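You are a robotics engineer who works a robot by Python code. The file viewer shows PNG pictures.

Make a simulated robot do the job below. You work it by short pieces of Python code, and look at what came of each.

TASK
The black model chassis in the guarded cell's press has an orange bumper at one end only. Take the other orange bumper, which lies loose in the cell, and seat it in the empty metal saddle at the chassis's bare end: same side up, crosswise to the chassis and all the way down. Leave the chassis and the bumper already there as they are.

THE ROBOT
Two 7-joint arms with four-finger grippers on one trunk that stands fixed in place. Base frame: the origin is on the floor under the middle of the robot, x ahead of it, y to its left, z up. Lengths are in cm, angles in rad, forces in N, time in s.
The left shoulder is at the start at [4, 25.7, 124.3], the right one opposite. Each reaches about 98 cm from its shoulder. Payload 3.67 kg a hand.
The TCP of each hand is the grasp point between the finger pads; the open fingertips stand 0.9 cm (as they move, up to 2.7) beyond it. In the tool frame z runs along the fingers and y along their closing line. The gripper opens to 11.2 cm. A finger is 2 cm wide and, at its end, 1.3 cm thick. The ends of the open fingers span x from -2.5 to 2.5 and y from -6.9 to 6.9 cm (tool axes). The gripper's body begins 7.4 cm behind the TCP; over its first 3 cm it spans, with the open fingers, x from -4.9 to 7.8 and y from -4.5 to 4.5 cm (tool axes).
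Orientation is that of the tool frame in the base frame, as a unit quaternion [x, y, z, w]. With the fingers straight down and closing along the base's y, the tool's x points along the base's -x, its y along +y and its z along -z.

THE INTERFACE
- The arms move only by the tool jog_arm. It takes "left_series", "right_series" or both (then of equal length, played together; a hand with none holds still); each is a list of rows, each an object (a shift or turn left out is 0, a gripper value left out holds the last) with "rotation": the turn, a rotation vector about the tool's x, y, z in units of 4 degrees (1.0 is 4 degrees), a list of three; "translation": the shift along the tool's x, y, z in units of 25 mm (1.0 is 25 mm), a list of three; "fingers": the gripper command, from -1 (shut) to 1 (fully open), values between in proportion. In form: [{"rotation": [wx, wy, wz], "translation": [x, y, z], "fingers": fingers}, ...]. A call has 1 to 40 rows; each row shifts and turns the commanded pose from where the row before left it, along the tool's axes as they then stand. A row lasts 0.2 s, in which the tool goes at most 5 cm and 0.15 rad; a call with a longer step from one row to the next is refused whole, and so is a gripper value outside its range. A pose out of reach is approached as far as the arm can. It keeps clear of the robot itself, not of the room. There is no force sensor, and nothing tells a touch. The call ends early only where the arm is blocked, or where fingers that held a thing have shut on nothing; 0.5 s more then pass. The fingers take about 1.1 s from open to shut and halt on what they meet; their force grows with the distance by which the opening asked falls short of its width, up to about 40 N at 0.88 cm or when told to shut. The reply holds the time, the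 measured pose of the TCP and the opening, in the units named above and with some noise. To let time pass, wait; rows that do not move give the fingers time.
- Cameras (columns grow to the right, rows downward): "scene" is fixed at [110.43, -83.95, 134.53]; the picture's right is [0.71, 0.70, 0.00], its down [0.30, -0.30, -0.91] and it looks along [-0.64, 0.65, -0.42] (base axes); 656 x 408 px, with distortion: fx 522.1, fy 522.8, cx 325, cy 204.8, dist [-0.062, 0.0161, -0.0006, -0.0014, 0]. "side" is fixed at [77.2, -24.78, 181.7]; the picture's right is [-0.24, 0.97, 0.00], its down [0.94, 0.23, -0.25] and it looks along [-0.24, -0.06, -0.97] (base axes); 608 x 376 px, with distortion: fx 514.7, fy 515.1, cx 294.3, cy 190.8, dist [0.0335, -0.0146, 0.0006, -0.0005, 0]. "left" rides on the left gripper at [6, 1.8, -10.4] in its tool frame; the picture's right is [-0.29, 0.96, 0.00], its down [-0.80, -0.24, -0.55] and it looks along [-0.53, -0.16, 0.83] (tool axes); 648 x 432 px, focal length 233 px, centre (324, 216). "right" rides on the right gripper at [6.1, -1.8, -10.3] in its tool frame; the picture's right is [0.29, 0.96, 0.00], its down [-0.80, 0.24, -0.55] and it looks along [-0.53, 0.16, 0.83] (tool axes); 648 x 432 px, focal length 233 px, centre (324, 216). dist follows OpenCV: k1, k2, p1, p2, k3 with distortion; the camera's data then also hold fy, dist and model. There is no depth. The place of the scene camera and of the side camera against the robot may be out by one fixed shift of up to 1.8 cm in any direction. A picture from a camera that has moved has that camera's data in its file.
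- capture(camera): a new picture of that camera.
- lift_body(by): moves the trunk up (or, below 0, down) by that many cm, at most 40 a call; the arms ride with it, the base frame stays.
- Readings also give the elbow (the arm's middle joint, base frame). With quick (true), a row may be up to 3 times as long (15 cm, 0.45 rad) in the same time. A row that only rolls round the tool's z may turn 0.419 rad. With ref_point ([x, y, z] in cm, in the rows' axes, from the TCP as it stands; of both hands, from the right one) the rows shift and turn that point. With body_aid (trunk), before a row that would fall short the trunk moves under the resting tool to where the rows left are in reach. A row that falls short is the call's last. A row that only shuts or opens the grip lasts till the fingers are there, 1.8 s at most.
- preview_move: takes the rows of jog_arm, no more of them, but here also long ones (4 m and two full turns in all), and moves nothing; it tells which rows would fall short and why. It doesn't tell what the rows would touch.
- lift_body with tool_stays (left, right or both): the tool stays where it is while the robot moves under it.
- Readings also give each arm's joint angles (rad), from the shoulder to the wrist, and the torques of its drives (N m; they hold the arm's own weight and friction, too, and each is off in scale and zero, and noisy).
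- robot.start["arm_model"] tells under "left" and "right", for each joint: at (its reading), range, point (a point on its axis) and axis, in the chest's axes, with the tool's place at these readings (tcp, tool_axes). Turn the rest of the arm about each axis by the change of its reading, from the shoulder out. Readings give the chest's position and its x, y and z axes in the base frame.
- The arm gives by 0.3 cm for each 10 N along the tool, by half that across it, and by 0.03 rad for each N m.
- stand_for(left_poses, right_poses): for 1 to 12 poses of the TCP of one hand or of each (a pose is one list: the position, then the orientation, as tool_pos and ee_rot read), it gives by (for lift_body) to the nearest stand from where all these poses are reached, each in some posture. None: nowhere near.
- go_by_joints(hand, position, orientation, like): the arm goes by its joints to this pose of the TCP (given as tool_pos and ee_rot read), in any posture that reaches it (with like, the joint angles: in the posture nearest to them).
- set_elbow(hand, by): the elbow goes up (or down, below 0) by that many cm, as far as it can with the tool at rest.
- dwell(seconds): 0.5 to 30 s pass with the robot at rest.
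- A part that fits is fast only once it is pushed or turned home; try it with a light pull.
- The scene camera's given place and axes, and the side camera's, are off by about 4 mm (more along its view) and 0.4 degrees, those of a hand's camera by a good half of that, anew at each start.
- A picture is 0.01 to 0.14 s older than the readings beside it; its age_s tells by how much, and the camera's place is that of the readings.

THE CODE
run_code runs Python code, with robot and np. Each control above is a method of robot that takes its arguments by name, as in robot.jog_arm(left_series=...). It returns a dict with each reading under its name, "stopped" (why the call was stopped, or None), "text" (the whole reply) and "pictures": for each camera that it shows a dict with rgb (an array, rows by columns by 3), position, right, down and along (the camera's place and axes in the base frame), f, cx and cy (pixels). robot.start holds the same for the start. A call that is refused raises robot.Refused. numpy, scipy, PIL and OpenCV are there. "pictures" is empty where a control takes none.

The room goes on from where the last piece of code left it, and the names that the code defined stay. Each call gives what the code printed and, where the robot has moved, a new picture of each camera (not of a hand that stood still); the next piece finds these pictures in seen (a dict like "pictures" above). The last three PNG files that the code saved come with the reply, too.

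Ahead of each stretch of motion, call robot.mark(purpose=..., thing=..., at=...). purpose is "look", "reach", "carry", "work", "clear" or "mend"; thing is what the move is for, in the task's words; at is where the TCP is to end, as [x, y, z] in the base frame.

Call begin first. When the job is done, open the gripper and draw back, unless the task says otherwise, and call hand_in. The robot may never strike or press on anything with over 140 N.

Request:
begin()

```text
The code runs in /workdir/runs/start0.
clock: 0.0
left_tool_pos: [42.48, -6.08, 116.44]
left_ee_rot: [0.0, 1.0, 0.001, 0.0]
left_opening: 11.21
left_joint angles: [1.611, 0.272, -1.26, 1.813, -1.456, 1.871, -1.578]
left_joint torques: [22.46, 0.63, 11.98, -1.6, 0.02, -0.08, 0.1]
left_elbow: [38.63, 32.55, 126.83]
right_tool_pos: [42.99, -47.75, 114.7]
right_ee_rot: [-0.001, 1.0, 0.001, -0.001]
right_opening: 11.22
right_joint angles: [0.848, 1.6, -0.538, 2.007, 1.721, -1.841, 0.436]
right_joint torques: [12.34, 11.75, 12.93, -2.48, 0.02, -0.12, 0.11]
right_elbow: [6.24, -60.78, 125.89]
trunk travel left (down, up): [-36.4, 15.0]
chest position: [0.45, -0.2, 124.18]
chest axes: [[1.0, 0.0004, -0.0039], [-0.0004, 1.0, 0.0022], [0.0039, -0.0022, 1.0]]
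at 0 s; pictures: scene, right, left, side
```

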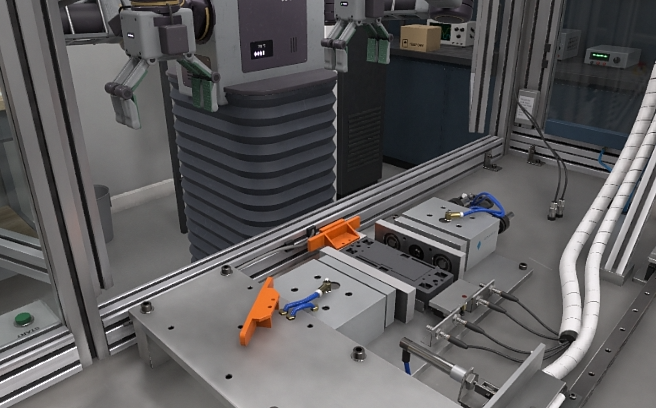

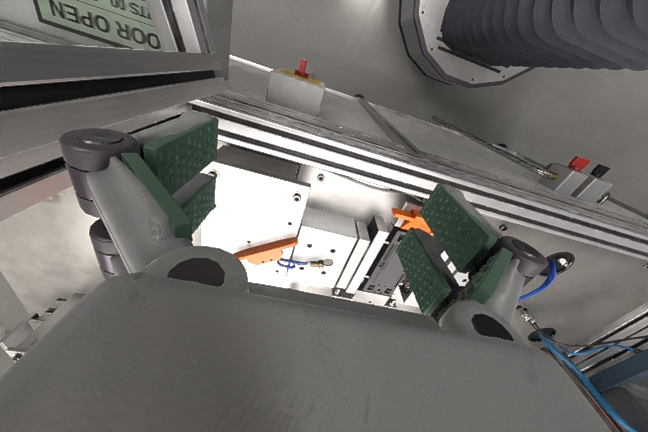

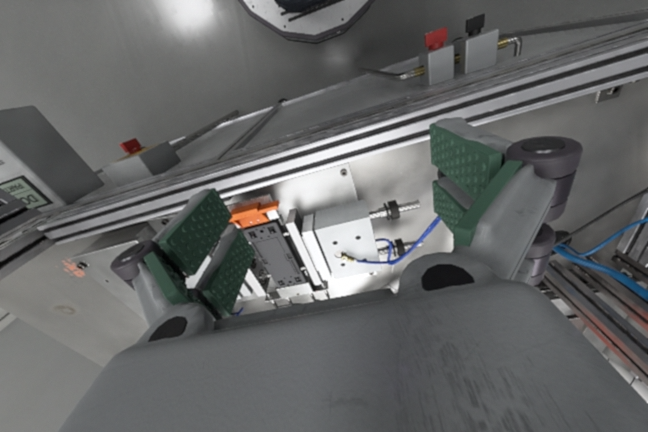

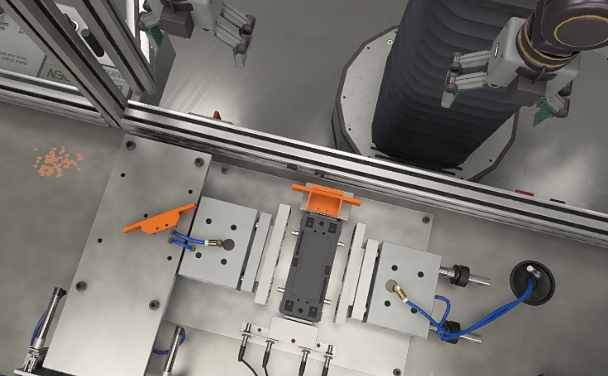

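```python
import cv2
from PIL import Image
S=robot.start
print(S.keys())
P=S['pictures']
for k,v in P.items():
    print(k,{a:b for a,b in v.items() if a!='rgb'})
def crop(p,box,name,s=6):
    im=p['rgb'] if isinstance(p,dict) else p
    x0,y0,x1,y1=box
    c=cv2.resize(np.ascontiguousarray(im[y0:y1,x0:x1]),None,fx=s,fy=s,interpolation=cv2.INTER_CUBIC)
    Image.fromarray(c).save(name)
crop(P['side'],(110,180,230,260),'a.png',9)
crop(P['side'],(250,170,390,370),'b.png',6)
crop(P['scene'],(220,200,480,360),'c.png',5)
print(S['arm_model'])
```

```text
dict_keys(['stopped', 'text', 'clock', 'left_tool_pos', 'left_ee_rot', 'left_opening', 'left_joint angles', 'left_joint torques', 'left_elbow', 'right_tool_pos', 'right_ee_rot', 'right_opening', 'right_joint angles', 'right_joint torques', 'right_elbow', 'trunk travel left (down, up)', 'chest position', 'chest axes', 'pictures', 'arm_model'])
scene {'position': array([110.43, -83.95, 134.53]), 'right': array([0.7128, 0.7013, 0.    ]), 'down': array([ 0.2973, -0.3022, -0.9057]), 'along': array([-0.6352,  0.6456, -0.4239]), 'f': 522.1, 'cx': 325.0, 'cy': 204.8, 'fy': 522.8, 'dist': array([-0.062 ,  0.0161, -0.0006, -0.0014,  0.    ]), 'model': 'radial', 'age_s': 0.116}
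right {'position': array([ 36.87, -49.55, 124.99]), 'right': array([-2.888e-01,  9.574e-01, -2.000e-04]), 'down': array([0.7973, 0.2407, 0.5534]), 'along': array([ 0.5299,  0.1596, -0.8329]), 'f': 233.1, 'cx': 324.0, 'cy': 216.0, 'age_s': 0.135}
left {'position': array([ 36.51,  -4.32, 126.86]), 'right': array([2.870e-01, 9.579e-01, 1.000e-04]), 'down': array([ 0.7975, -0.239 ,  0.554 ]), 'along': array([ 0.5307, -0.1589, -0.8325]), 'f': 233.1, 'cx': 324.0, 'cy': 216.0, 'age_s': 0.136}
side {'position': array([ 77.2 , -24.78, 181.7 ]), 'right': array([-0.24  ,  0.9708,  0.    ]), 'down': array([ 0.9401,  0.2324, -0.2493]), 'along': array([-0.242 , -0.0598, -0.9684]), 'f': 514.7, 'cx': 294.3, 'cy': 190.8, 'fy': 515.1, 'dist': array([ 0.0335, -0.0146,  0.0006, -0.0005,  0.    ]), 'model': 'radial', 'age_s': 0.134}
{'left': {'at': [1.61076, 0.27245, -1.26048, 1.81375, -1.4556, 1.87117, -1.5769], 'range': [[-1.15192, 2.96706], [-0.40143, 2.56563], [-2.56563, 2.56563], [0.03491, 2.51327], [-2.86234, 2.86234], [-2.00713, 2.00713], [-3.00197, 3.00197]], 'point': [[3.52, 18.38, 0.07], [3.52, 25.93, 0.05], [13.67, 28.76, 0.49], [38.12, 32.42, 2.54], [41.39, 20.36, 6.74], [41.5, -5.57, 14.86], [41.54, -5.59, 9.36]], 'axis': [[0.0, -1.0, 0.0022], [-0.0437, 0.0022, 0.999], [-0.9622, -0.2692, -0.0415], [0.1238, -0.2962, -0.9471], [-0.0041, 0.9543, -0.299], [1.0, 0.0066, 0.0072], [-0.0073, 0.0033, 1.0]], 'slides': [False, False, False, False, False, False, False], 'tcp': [41.66, -5.64, -7.29], 'tool_axes': [[-1.0, -0.0004, -0.0073], [-0.0004, 1.0, -0.0033], [0.0073, -0.0033, -1.0]]}, 'right': {'at': [0.84875, 1.60064, -0.53774, 2.00661, 1.72124, -1.84185, 0.43563], 'range': [[-1.15192, 2.96706], [-0.40143, 2.56563], [-2.56563, 2.56563], [0.03491, 2.51327], [-2.86234, 2.86234], [-2.00713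, 2.00713], [-3.00197, 3.00197]], 'point': [[3.52, -17.84, 0.14], [3.52, -25.38, 0.16], [3.28, -35.92, 0.39], [5.8, -60.56, 1.93], [18.17, -58.28, 5.89], [41.85, -47.18, 13.28], [41.88, -47.2, 7.78]], 'axis': [[0.0, -1.0, 0.0022], [-0.658, -0.0016, -0.753], [-0.0225, -0.9995, 0.0219], [-0.3095, 0.0278, 0.9505], [0.8713, 0.4087, 0.2717], [0.423, -0.9061, 0.0065], [0.0065, -0.0041, -1.0]], 'slides': [False, False, False, False, False, False, False], 'tcp': [41.99, -47.27, -8.87], 'tool_axes': [[-1.0, -0.0011, -0.0065], [-0.0011, 1.0, -0.0041], [0.0065, -0.0041, -1.0]]}}
at 0 s; pictures: a.png, b.png, c.png
```

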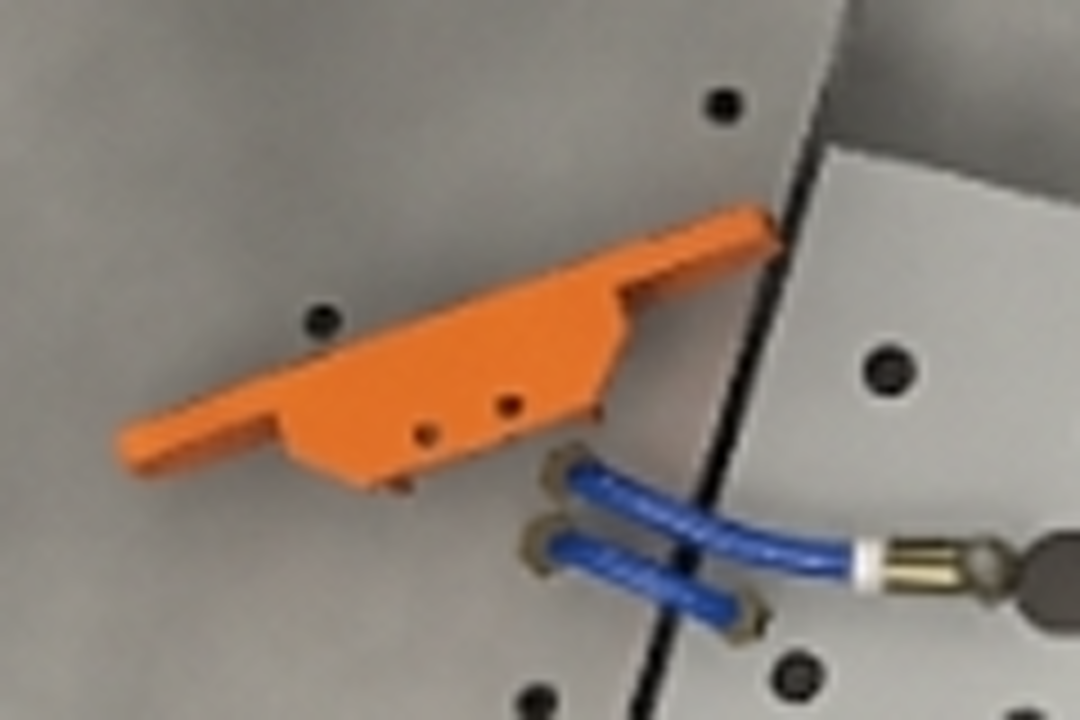

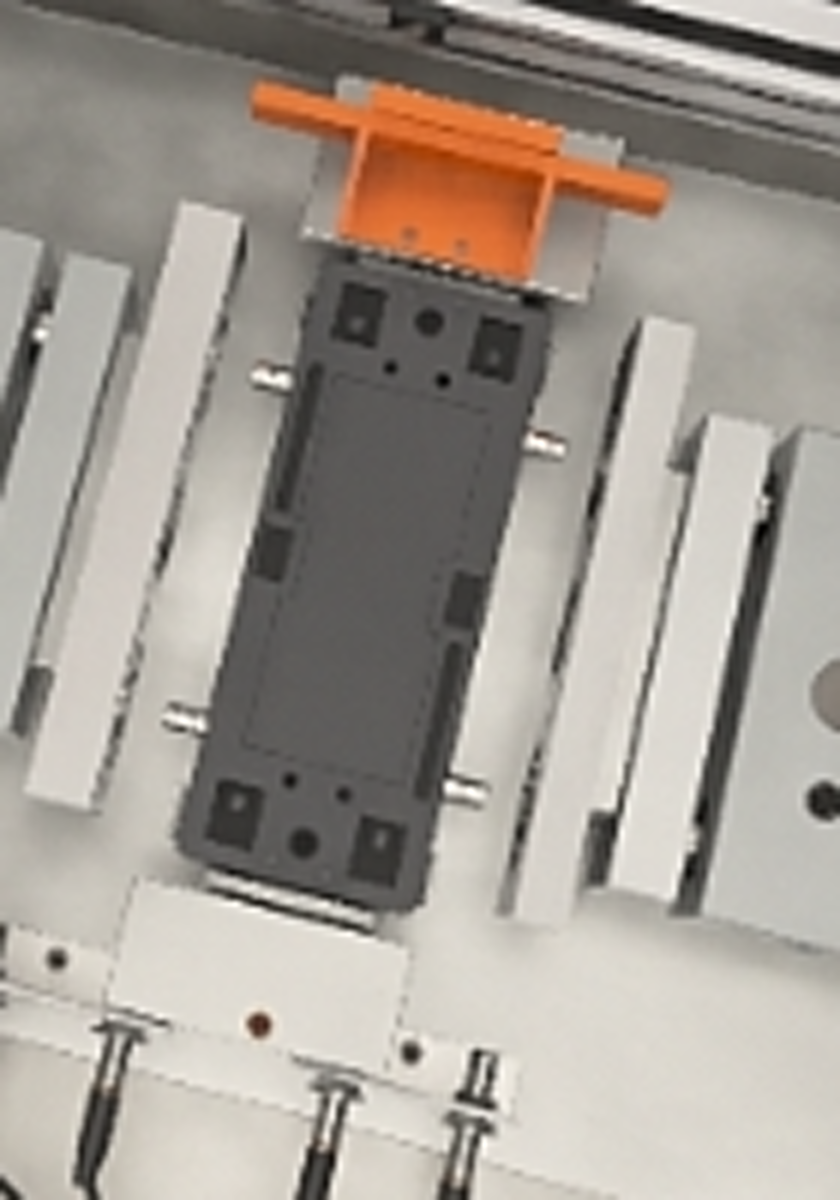

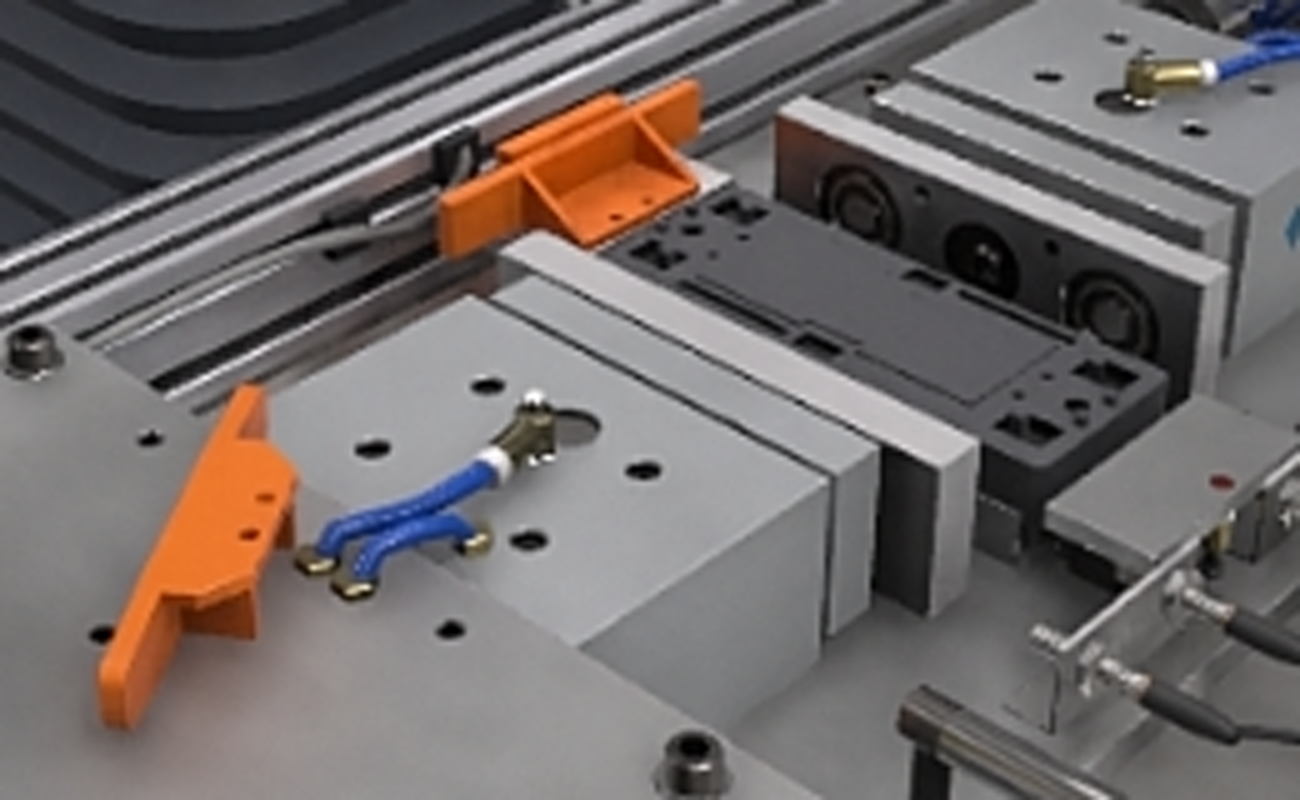

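```python
def avg(cam,n=8):
    ims=[]
    for i in range(n):
        r=robot.capture(camera=cam)
        p=r['pictures'][cam]
        ims.append(p['rgb'].astype(np.float32))
    q=dict(p); q['rgb']=np.clip(np.mean(ims,0)+0.5,0,255).astype(np.uint8)
    return q
A={c:avg(c) for c in ['scene','side','left','right']}
crop(A['side'],(255,290,345,370),'a.png',12)
crop(A['scene'],(400,255,520,345),'b.png',10)
crop(A['left'],(215,190,345,320),'c.png',8)
print(robot.capture(camera='side')['text'])
```

```text
taken
at 0 s; pictures: a.png, b.png, c.png
```

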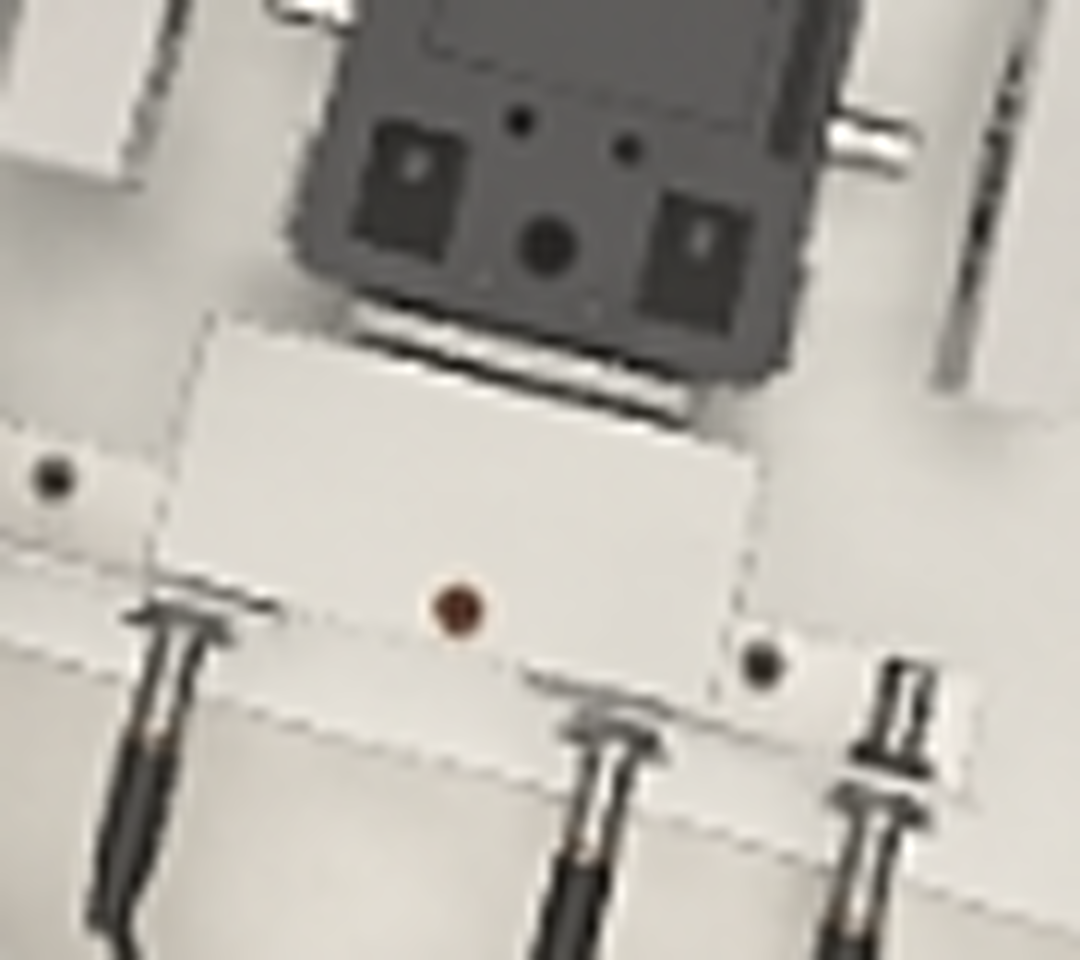

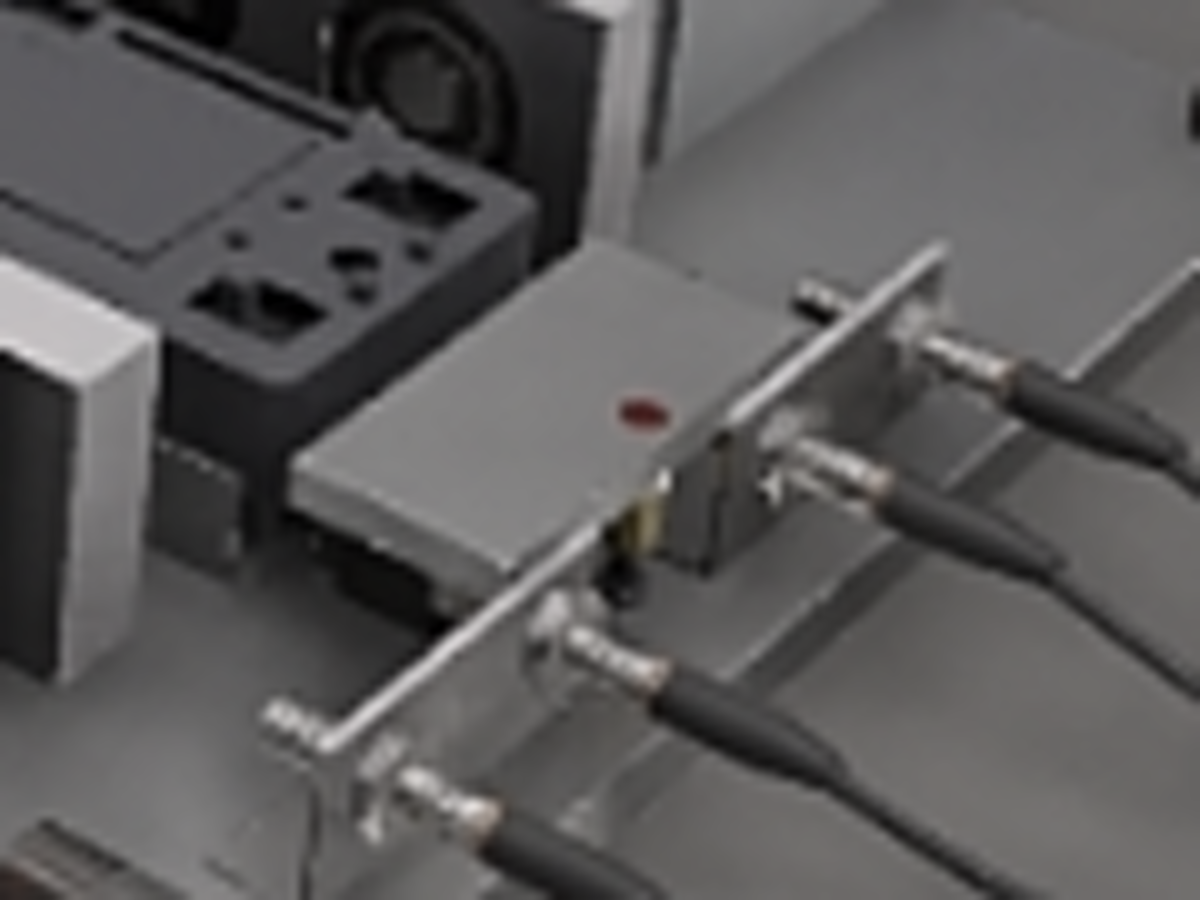

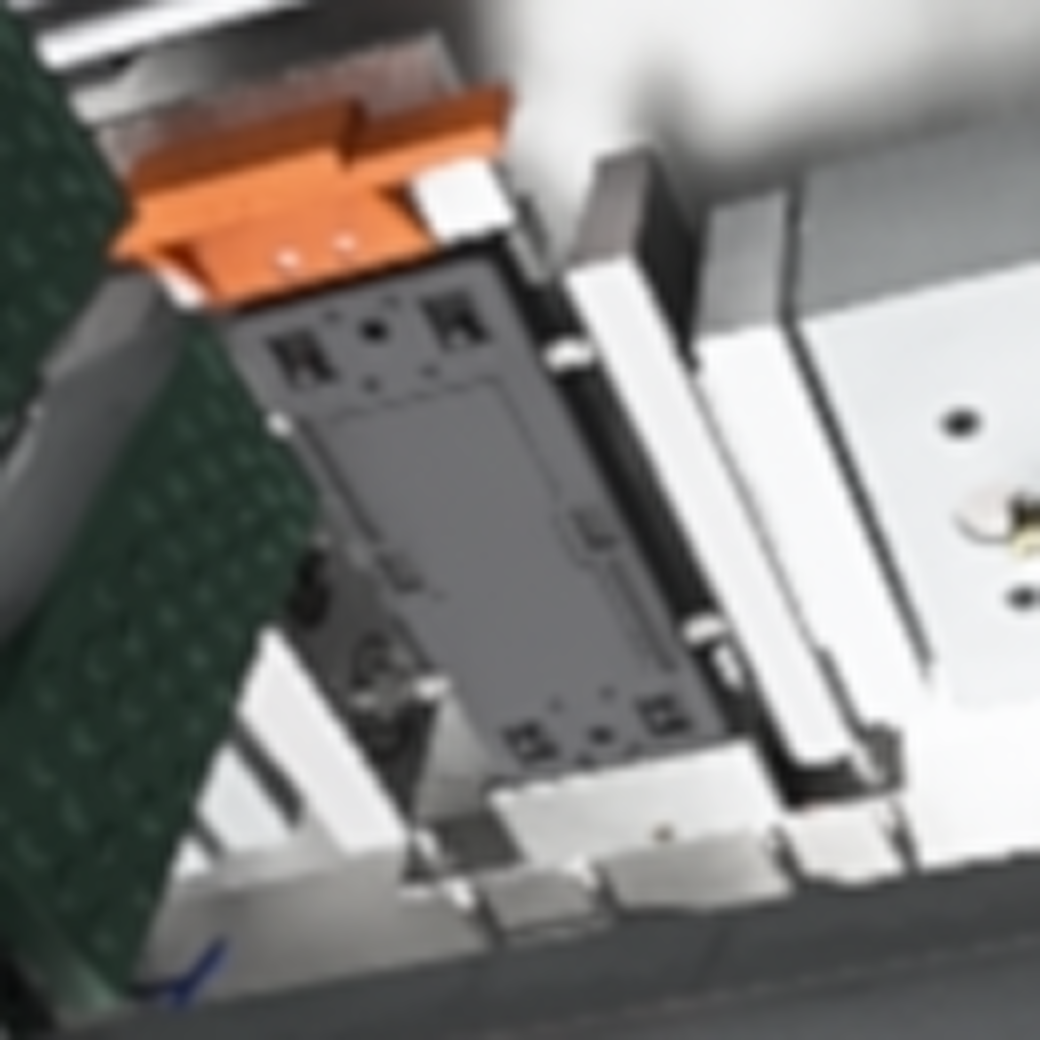

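```python
def K_(p):
    return np.array([[p['f'],0,p['cx']],[0,p.get('fy',p['f']),p['cy']],[0,0,1.]])
def D_(p): return np.array(p.get('dist',np.zeros(5)),float)
def R_(p):
    R=np.array([p['right'],p['down'],p['along']],float)
    u,s,vt=np.linalg.svd(R); return u@vt
def ray(p,uv):
    n=cv2.undistortPoints(np.array([[uv]],float),K_(p),D_(p))[0,0]
    d=R_(p).T@np.array([n[0],n[1],1.]); return np.array(p['position'],float),d/np.linalg.norm(d)
def proj(p,X):
    X=np.atleast_2d(np.array(X,float))
    Xc=(X-p['position'])@R_(p).T
    return cv2.projectPoints(Xc,np.zeros(3),np.zeros(3),K_(p),D_(p))[0][:,0]
def tri(*obs):
    M=np.zeros((3,3));b=np.zeros(3);rs=[]
    for p,uv in obs:
        o,d=ray(p,uv);Q=np.eye(3)-np.outer(d,d);M+=Q;b+=Q@o;rs.append((o,Q))
    X=np.linalg.solve(M,b)
    return X,[round(float(np.linalg.norm(Q@(X-o))),2) for o,Q in rs]
def onz(p,uv,z):
    o,d=ray(p,uv);return o+d*(z-o[2])/d[2]
def uc(box,s,xy): return (box[0]+(xy[0]+.5)/s-.5,box[1]+(xy[1]+.5)/s-.5)
np.set_printoptions(precision=2,suppress=True)
crop(A['scene'],(290,205,380,265),'a.png',13)
crop(A['scene'],(225,268,305,353),'b.png',12)
crop(A['right'],(225,190,435,310),'c.png',6)
```

```text
at 0 s; pictures: a.png, b.png, c.png
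```

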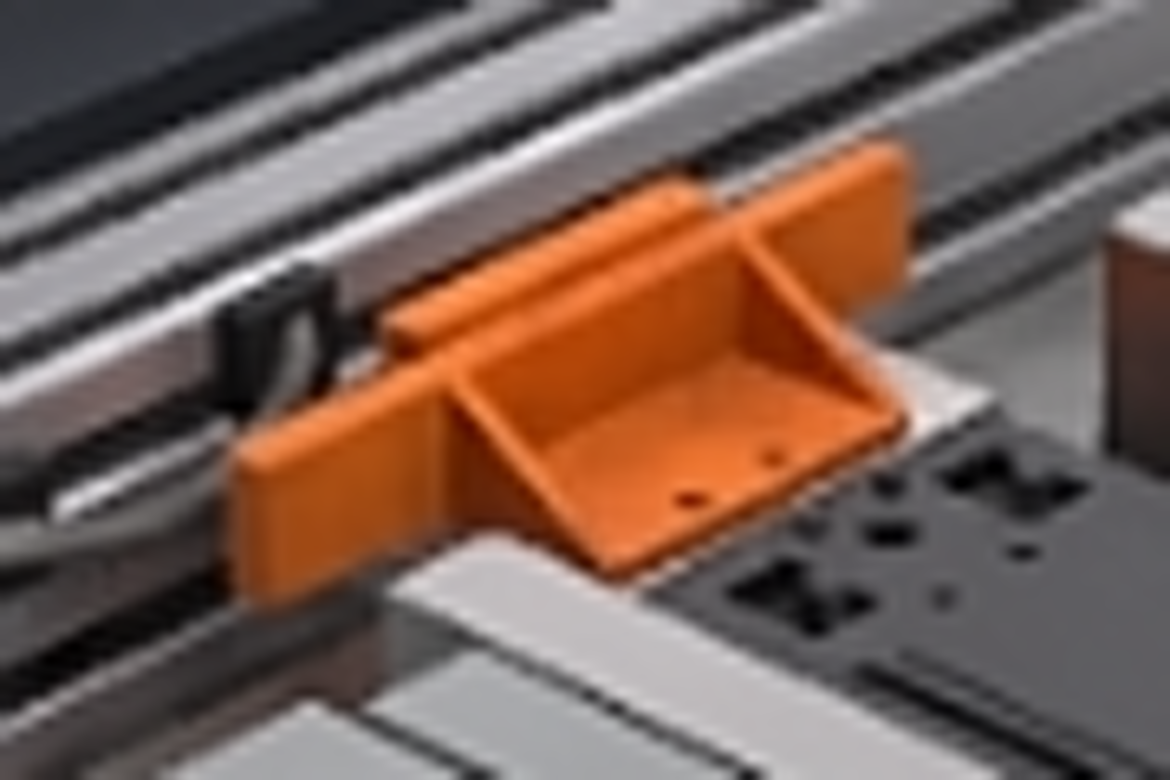

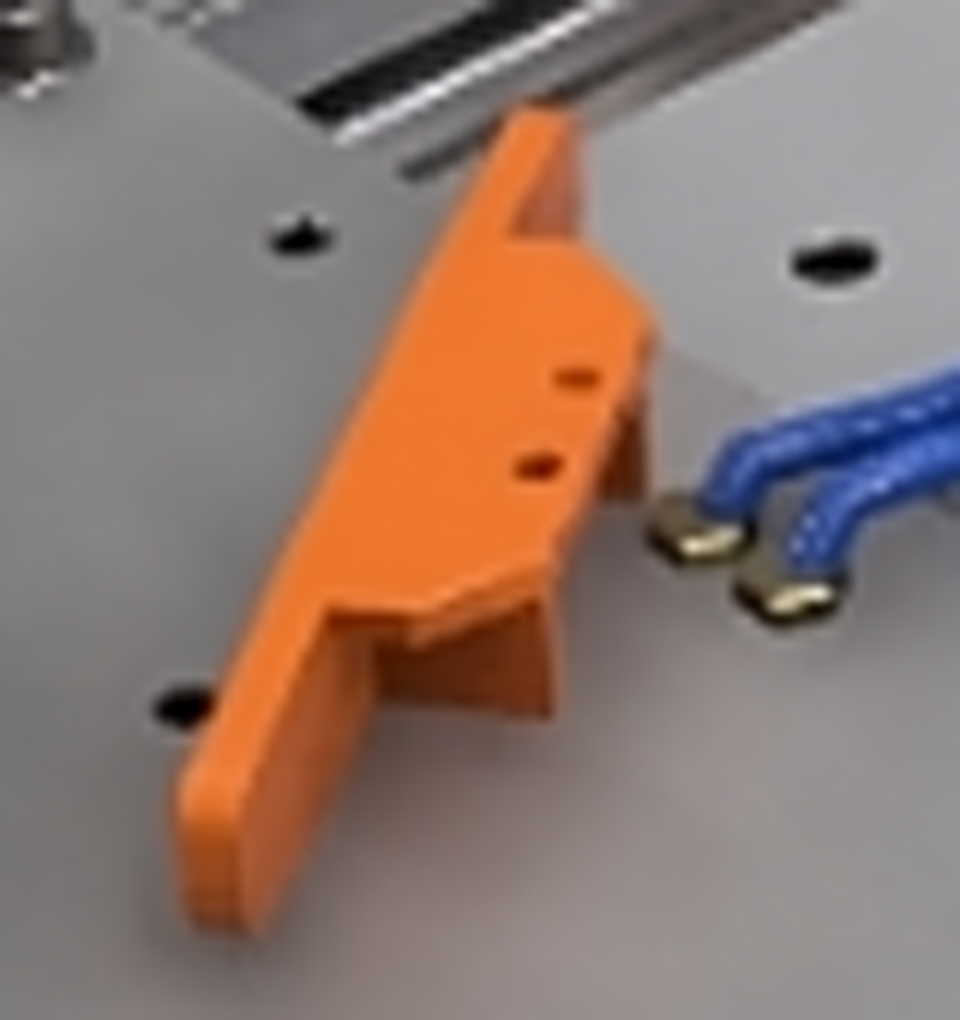

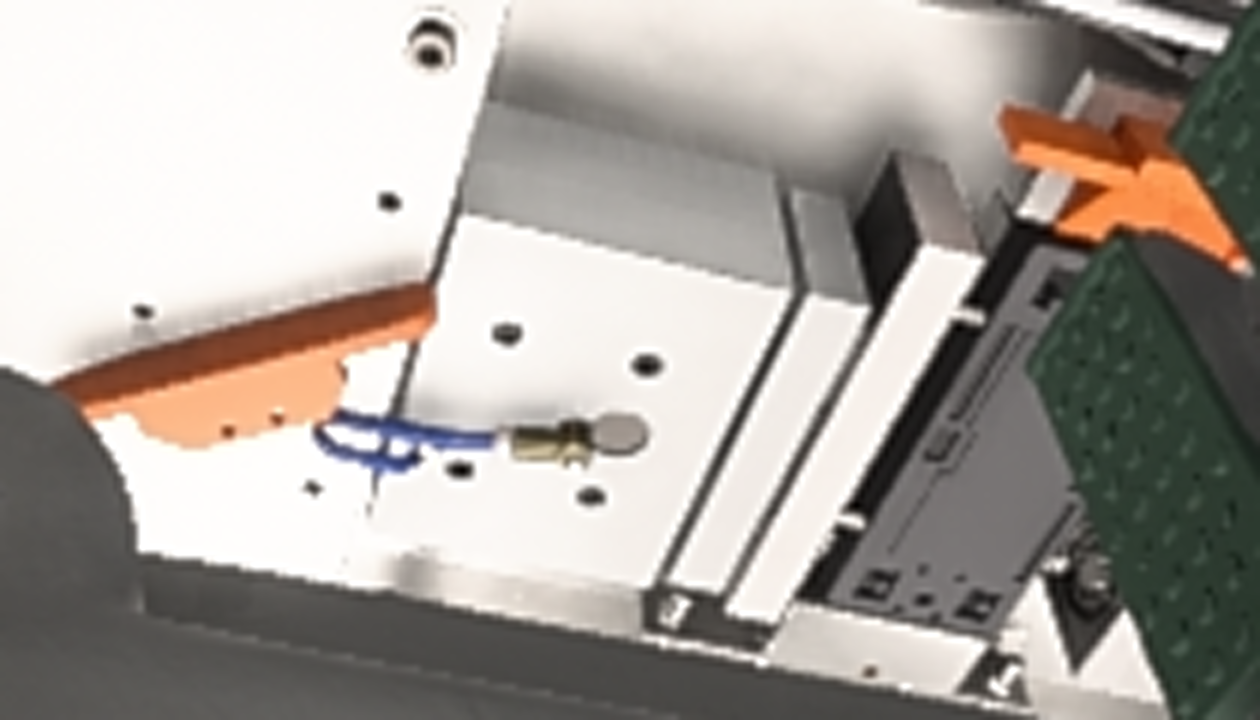

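```python
sc,sd=A['scene'],A['side']
bA=(255,290);bB=(400,255)
pts={
'red':(uc(bA,12,(457,608)),uc(bB,10,(643,413))),
'pl_nearR':(uc(bA,12,(212,318)),uc(bB,10,(292,462))),
'pl_nearL':(uc(bA,12,(762,455)),uc(bB,10,(597,238))),
'pl_farR':(uc(bA,12,(150,568)),uc(bB,10,(505,570))),
'ch_bighole':(uc(bA,12,(548,245)),uc(bB,10,(353,260))),
'ch_h1':(uc(bA,12,(518,120)),uc(bB,10,(237,240))),
'ch_h2':(uc(bA,12,(627,148)),uc(bB,10,(294,202))),
'b_h1':(uc((110,180),9,(427,435)),uc((225,268),12,(538,466))),
'b_h2':(uc((110,180),9,(510,405)),uc((225,268),12,(577,377))),
'p_h1':(uc((110,180),9,(723,105)),uc((225,268),12,(300,240))),
'p_h2':(uc((110,180),9,(322,321)),uc((225,268),12,(187,707))),
'cyl_h':(uc((110,180),9,(889,371)),uc((225,268),12,(835,261))),
'ob_h1':(uc((250,170),6,(409,235)),uc((290,205),13,(690,498))),
'ob_h2':(uc((250,170),6,(461,247)),uc((290,205),13,(771,457))),
'ch_big2':(uc((250,170),6,(429,321)),uc((290,205),13,(890,533))),
'npl_L':(uc((250,170),6,(586,301)),uc((290,205),13,(1000,400))),
}
T={}
for k,(a,b) in pts.items():
    T[k],e=tri((sd,a),(sc,b));print(k,T[k],e)
crop(sd,(0,0,608,376),'a.png',2.5)
crop(sc,(0,0,656,408),'b.png',2.5)
crop(sd,(280,172,370,235),'c.png',13)
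```

```text
red [ 80.15 -24.27  89.86] [0.28, 0.28]
pl_nearR [ 77.05 -28.7   89.72] [0.21, 0.21]
pl_nearL [ 77.07 -20.52  89.78] [0.29, 0.29]
pl_farR [ 80.64 -28.68  89.63] [0.24, 0.24]
ch_bighole [ 74.96 -24.2   90.15] [0.28, 0.28]
ch_h1 [ 73.37 -25.03  90.19] [0.29, 0.29]
ch_h2 [ 73.35 -23.42  90.12] [0.27, 0.27]
b_h1 [ 67.76 -50.88  95.6 ] [0.3, 0.3]
b_h2 [ 66.84 -49.55  95.59] [0.29, 0.29]
p_h1 [ 59.83 -47.97  93.24] [0.29, 0.29]
p_h2 [ 65.86 -54.21  93.29] [0.32, 0.32]
cyl_h [ 64.09 -43.43  92.78] [0.28, 0.28]
ob_h1 [ 56.76 -25.35  90.12] [0.23, 0.23]
ob_h2 [ 56.74 -23.73  90.1 ] [0.24, 0.24]
ch_big2 [ 59.21 -24.14  90.07] [0.26, 0.26]
npl_L [ 57.36 -19.67  89.64] [0.24, 0.24]
at 0 s; pictures: a.png, b.png, c.png
```

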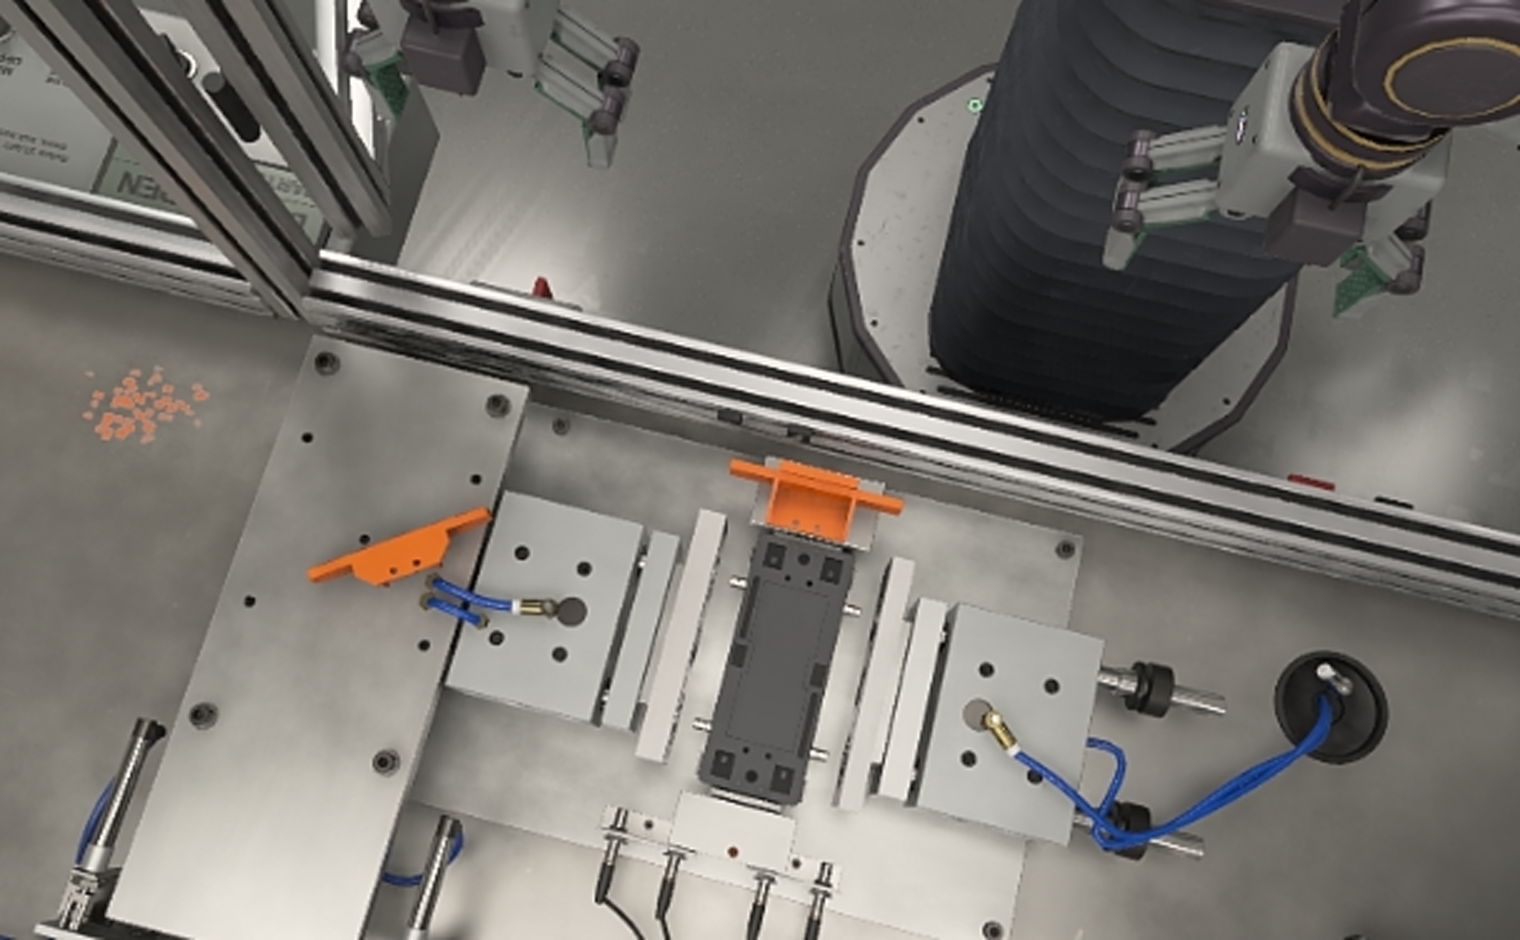

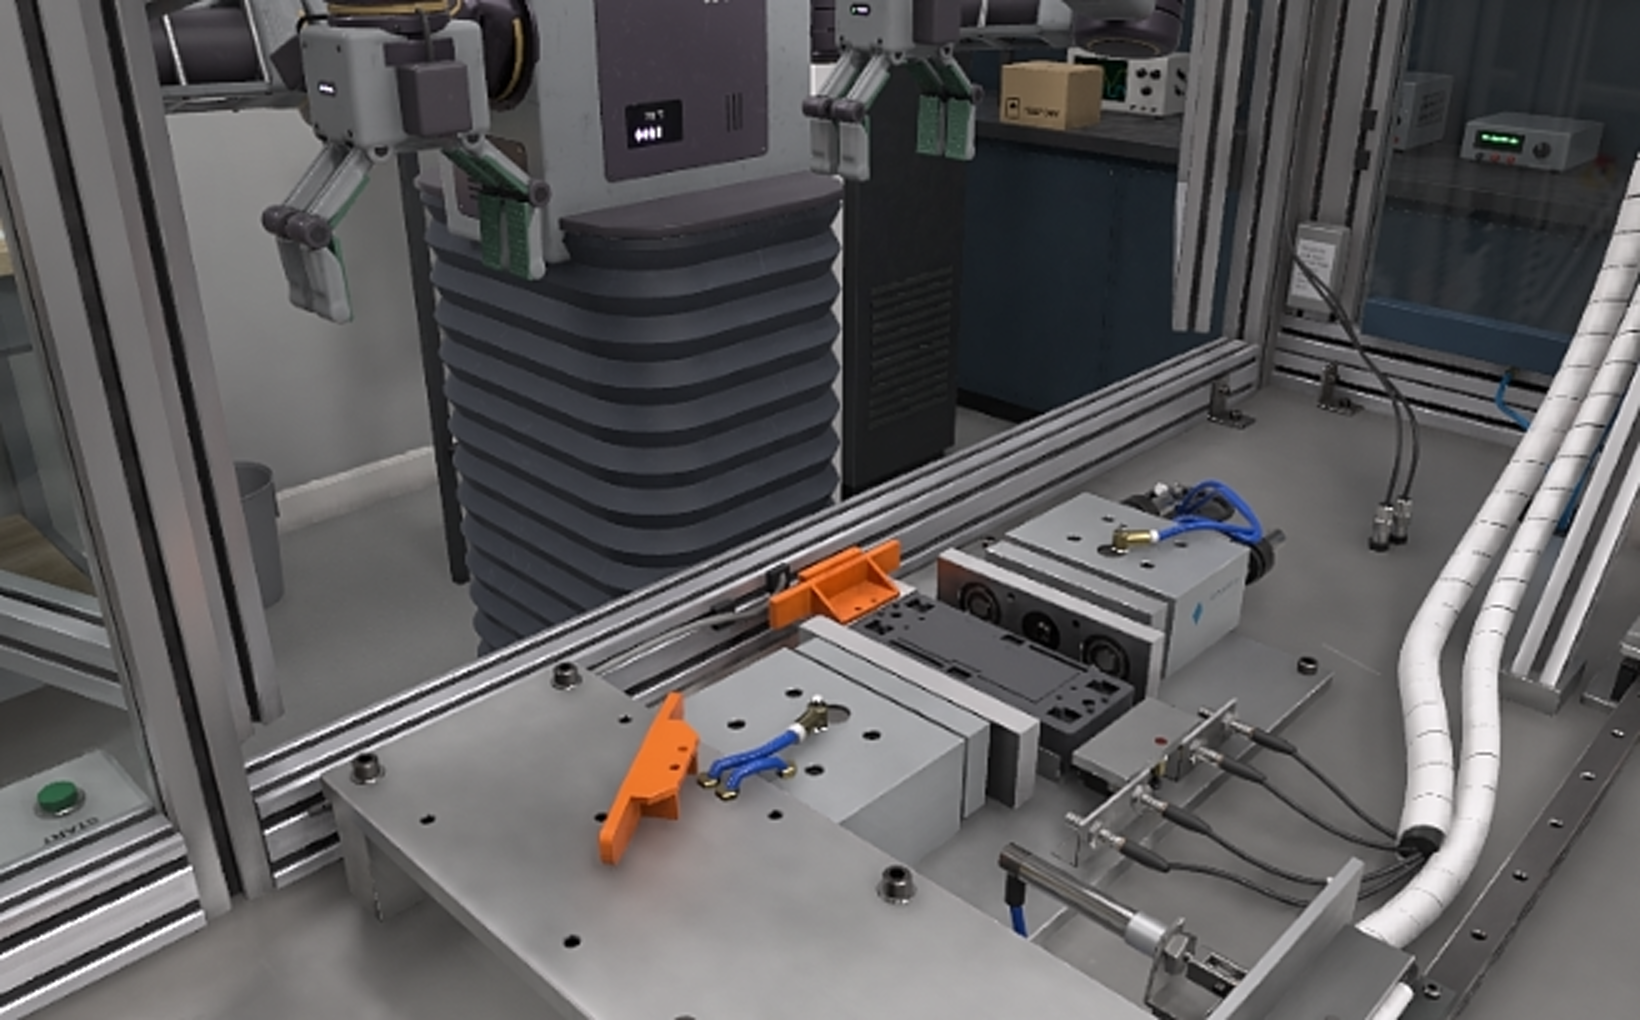

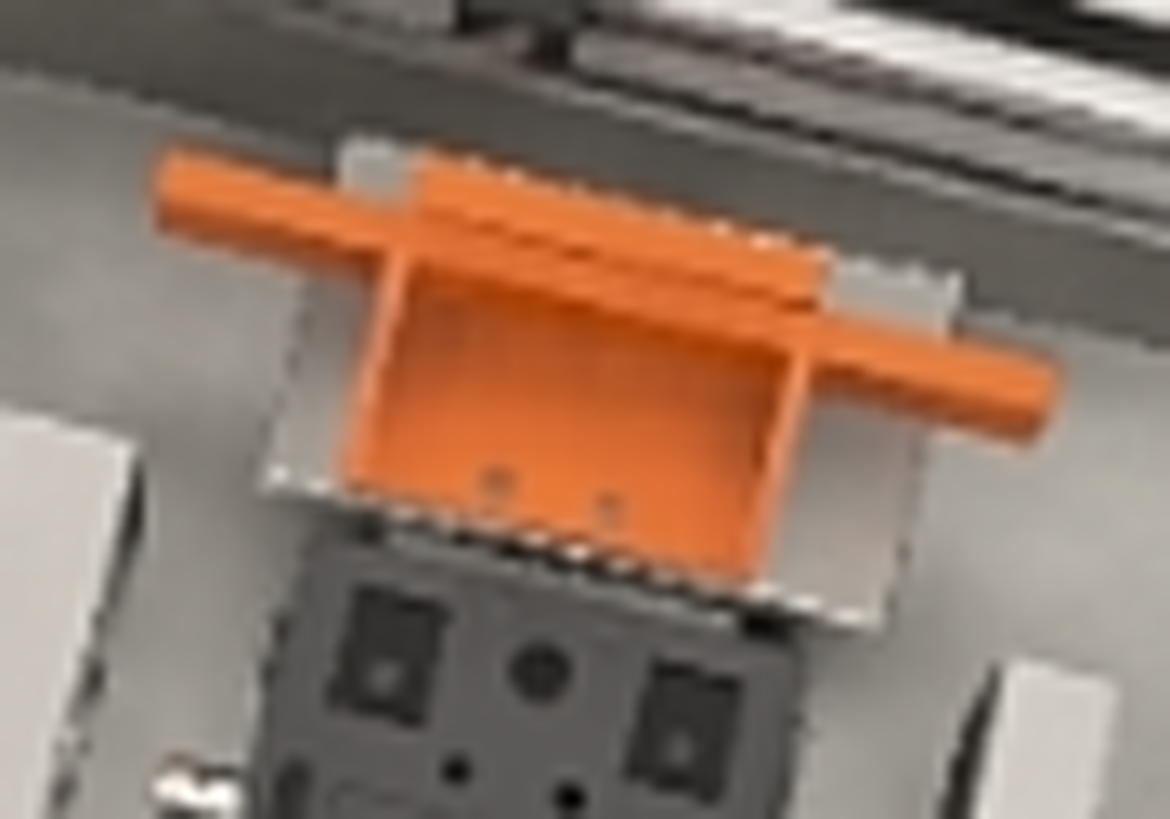

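```python
A={c:avg(c,24) for c in ['scene','side','left','right']}
sc,sd=A['scene'],A['side']
def cropc(p,box,name,s,lo,hi):
    im=p['rgb'].astype(np.float32)
    im=np.clip((im-lo)/(hi-lo)*255,0,255).astype(np.uint8)
    crop(im,box,name,s)
cropc(sd,(230,300,350,376),'a.png',11,150,240)
cropc(sc,(410,265,510,355),'b.png',12,30,170)
cropc(A['left'],(255,265,340,315),'c.png',15,60,255)
```

```text
at 0 s; pictures: a.png, b.png, c.png
```

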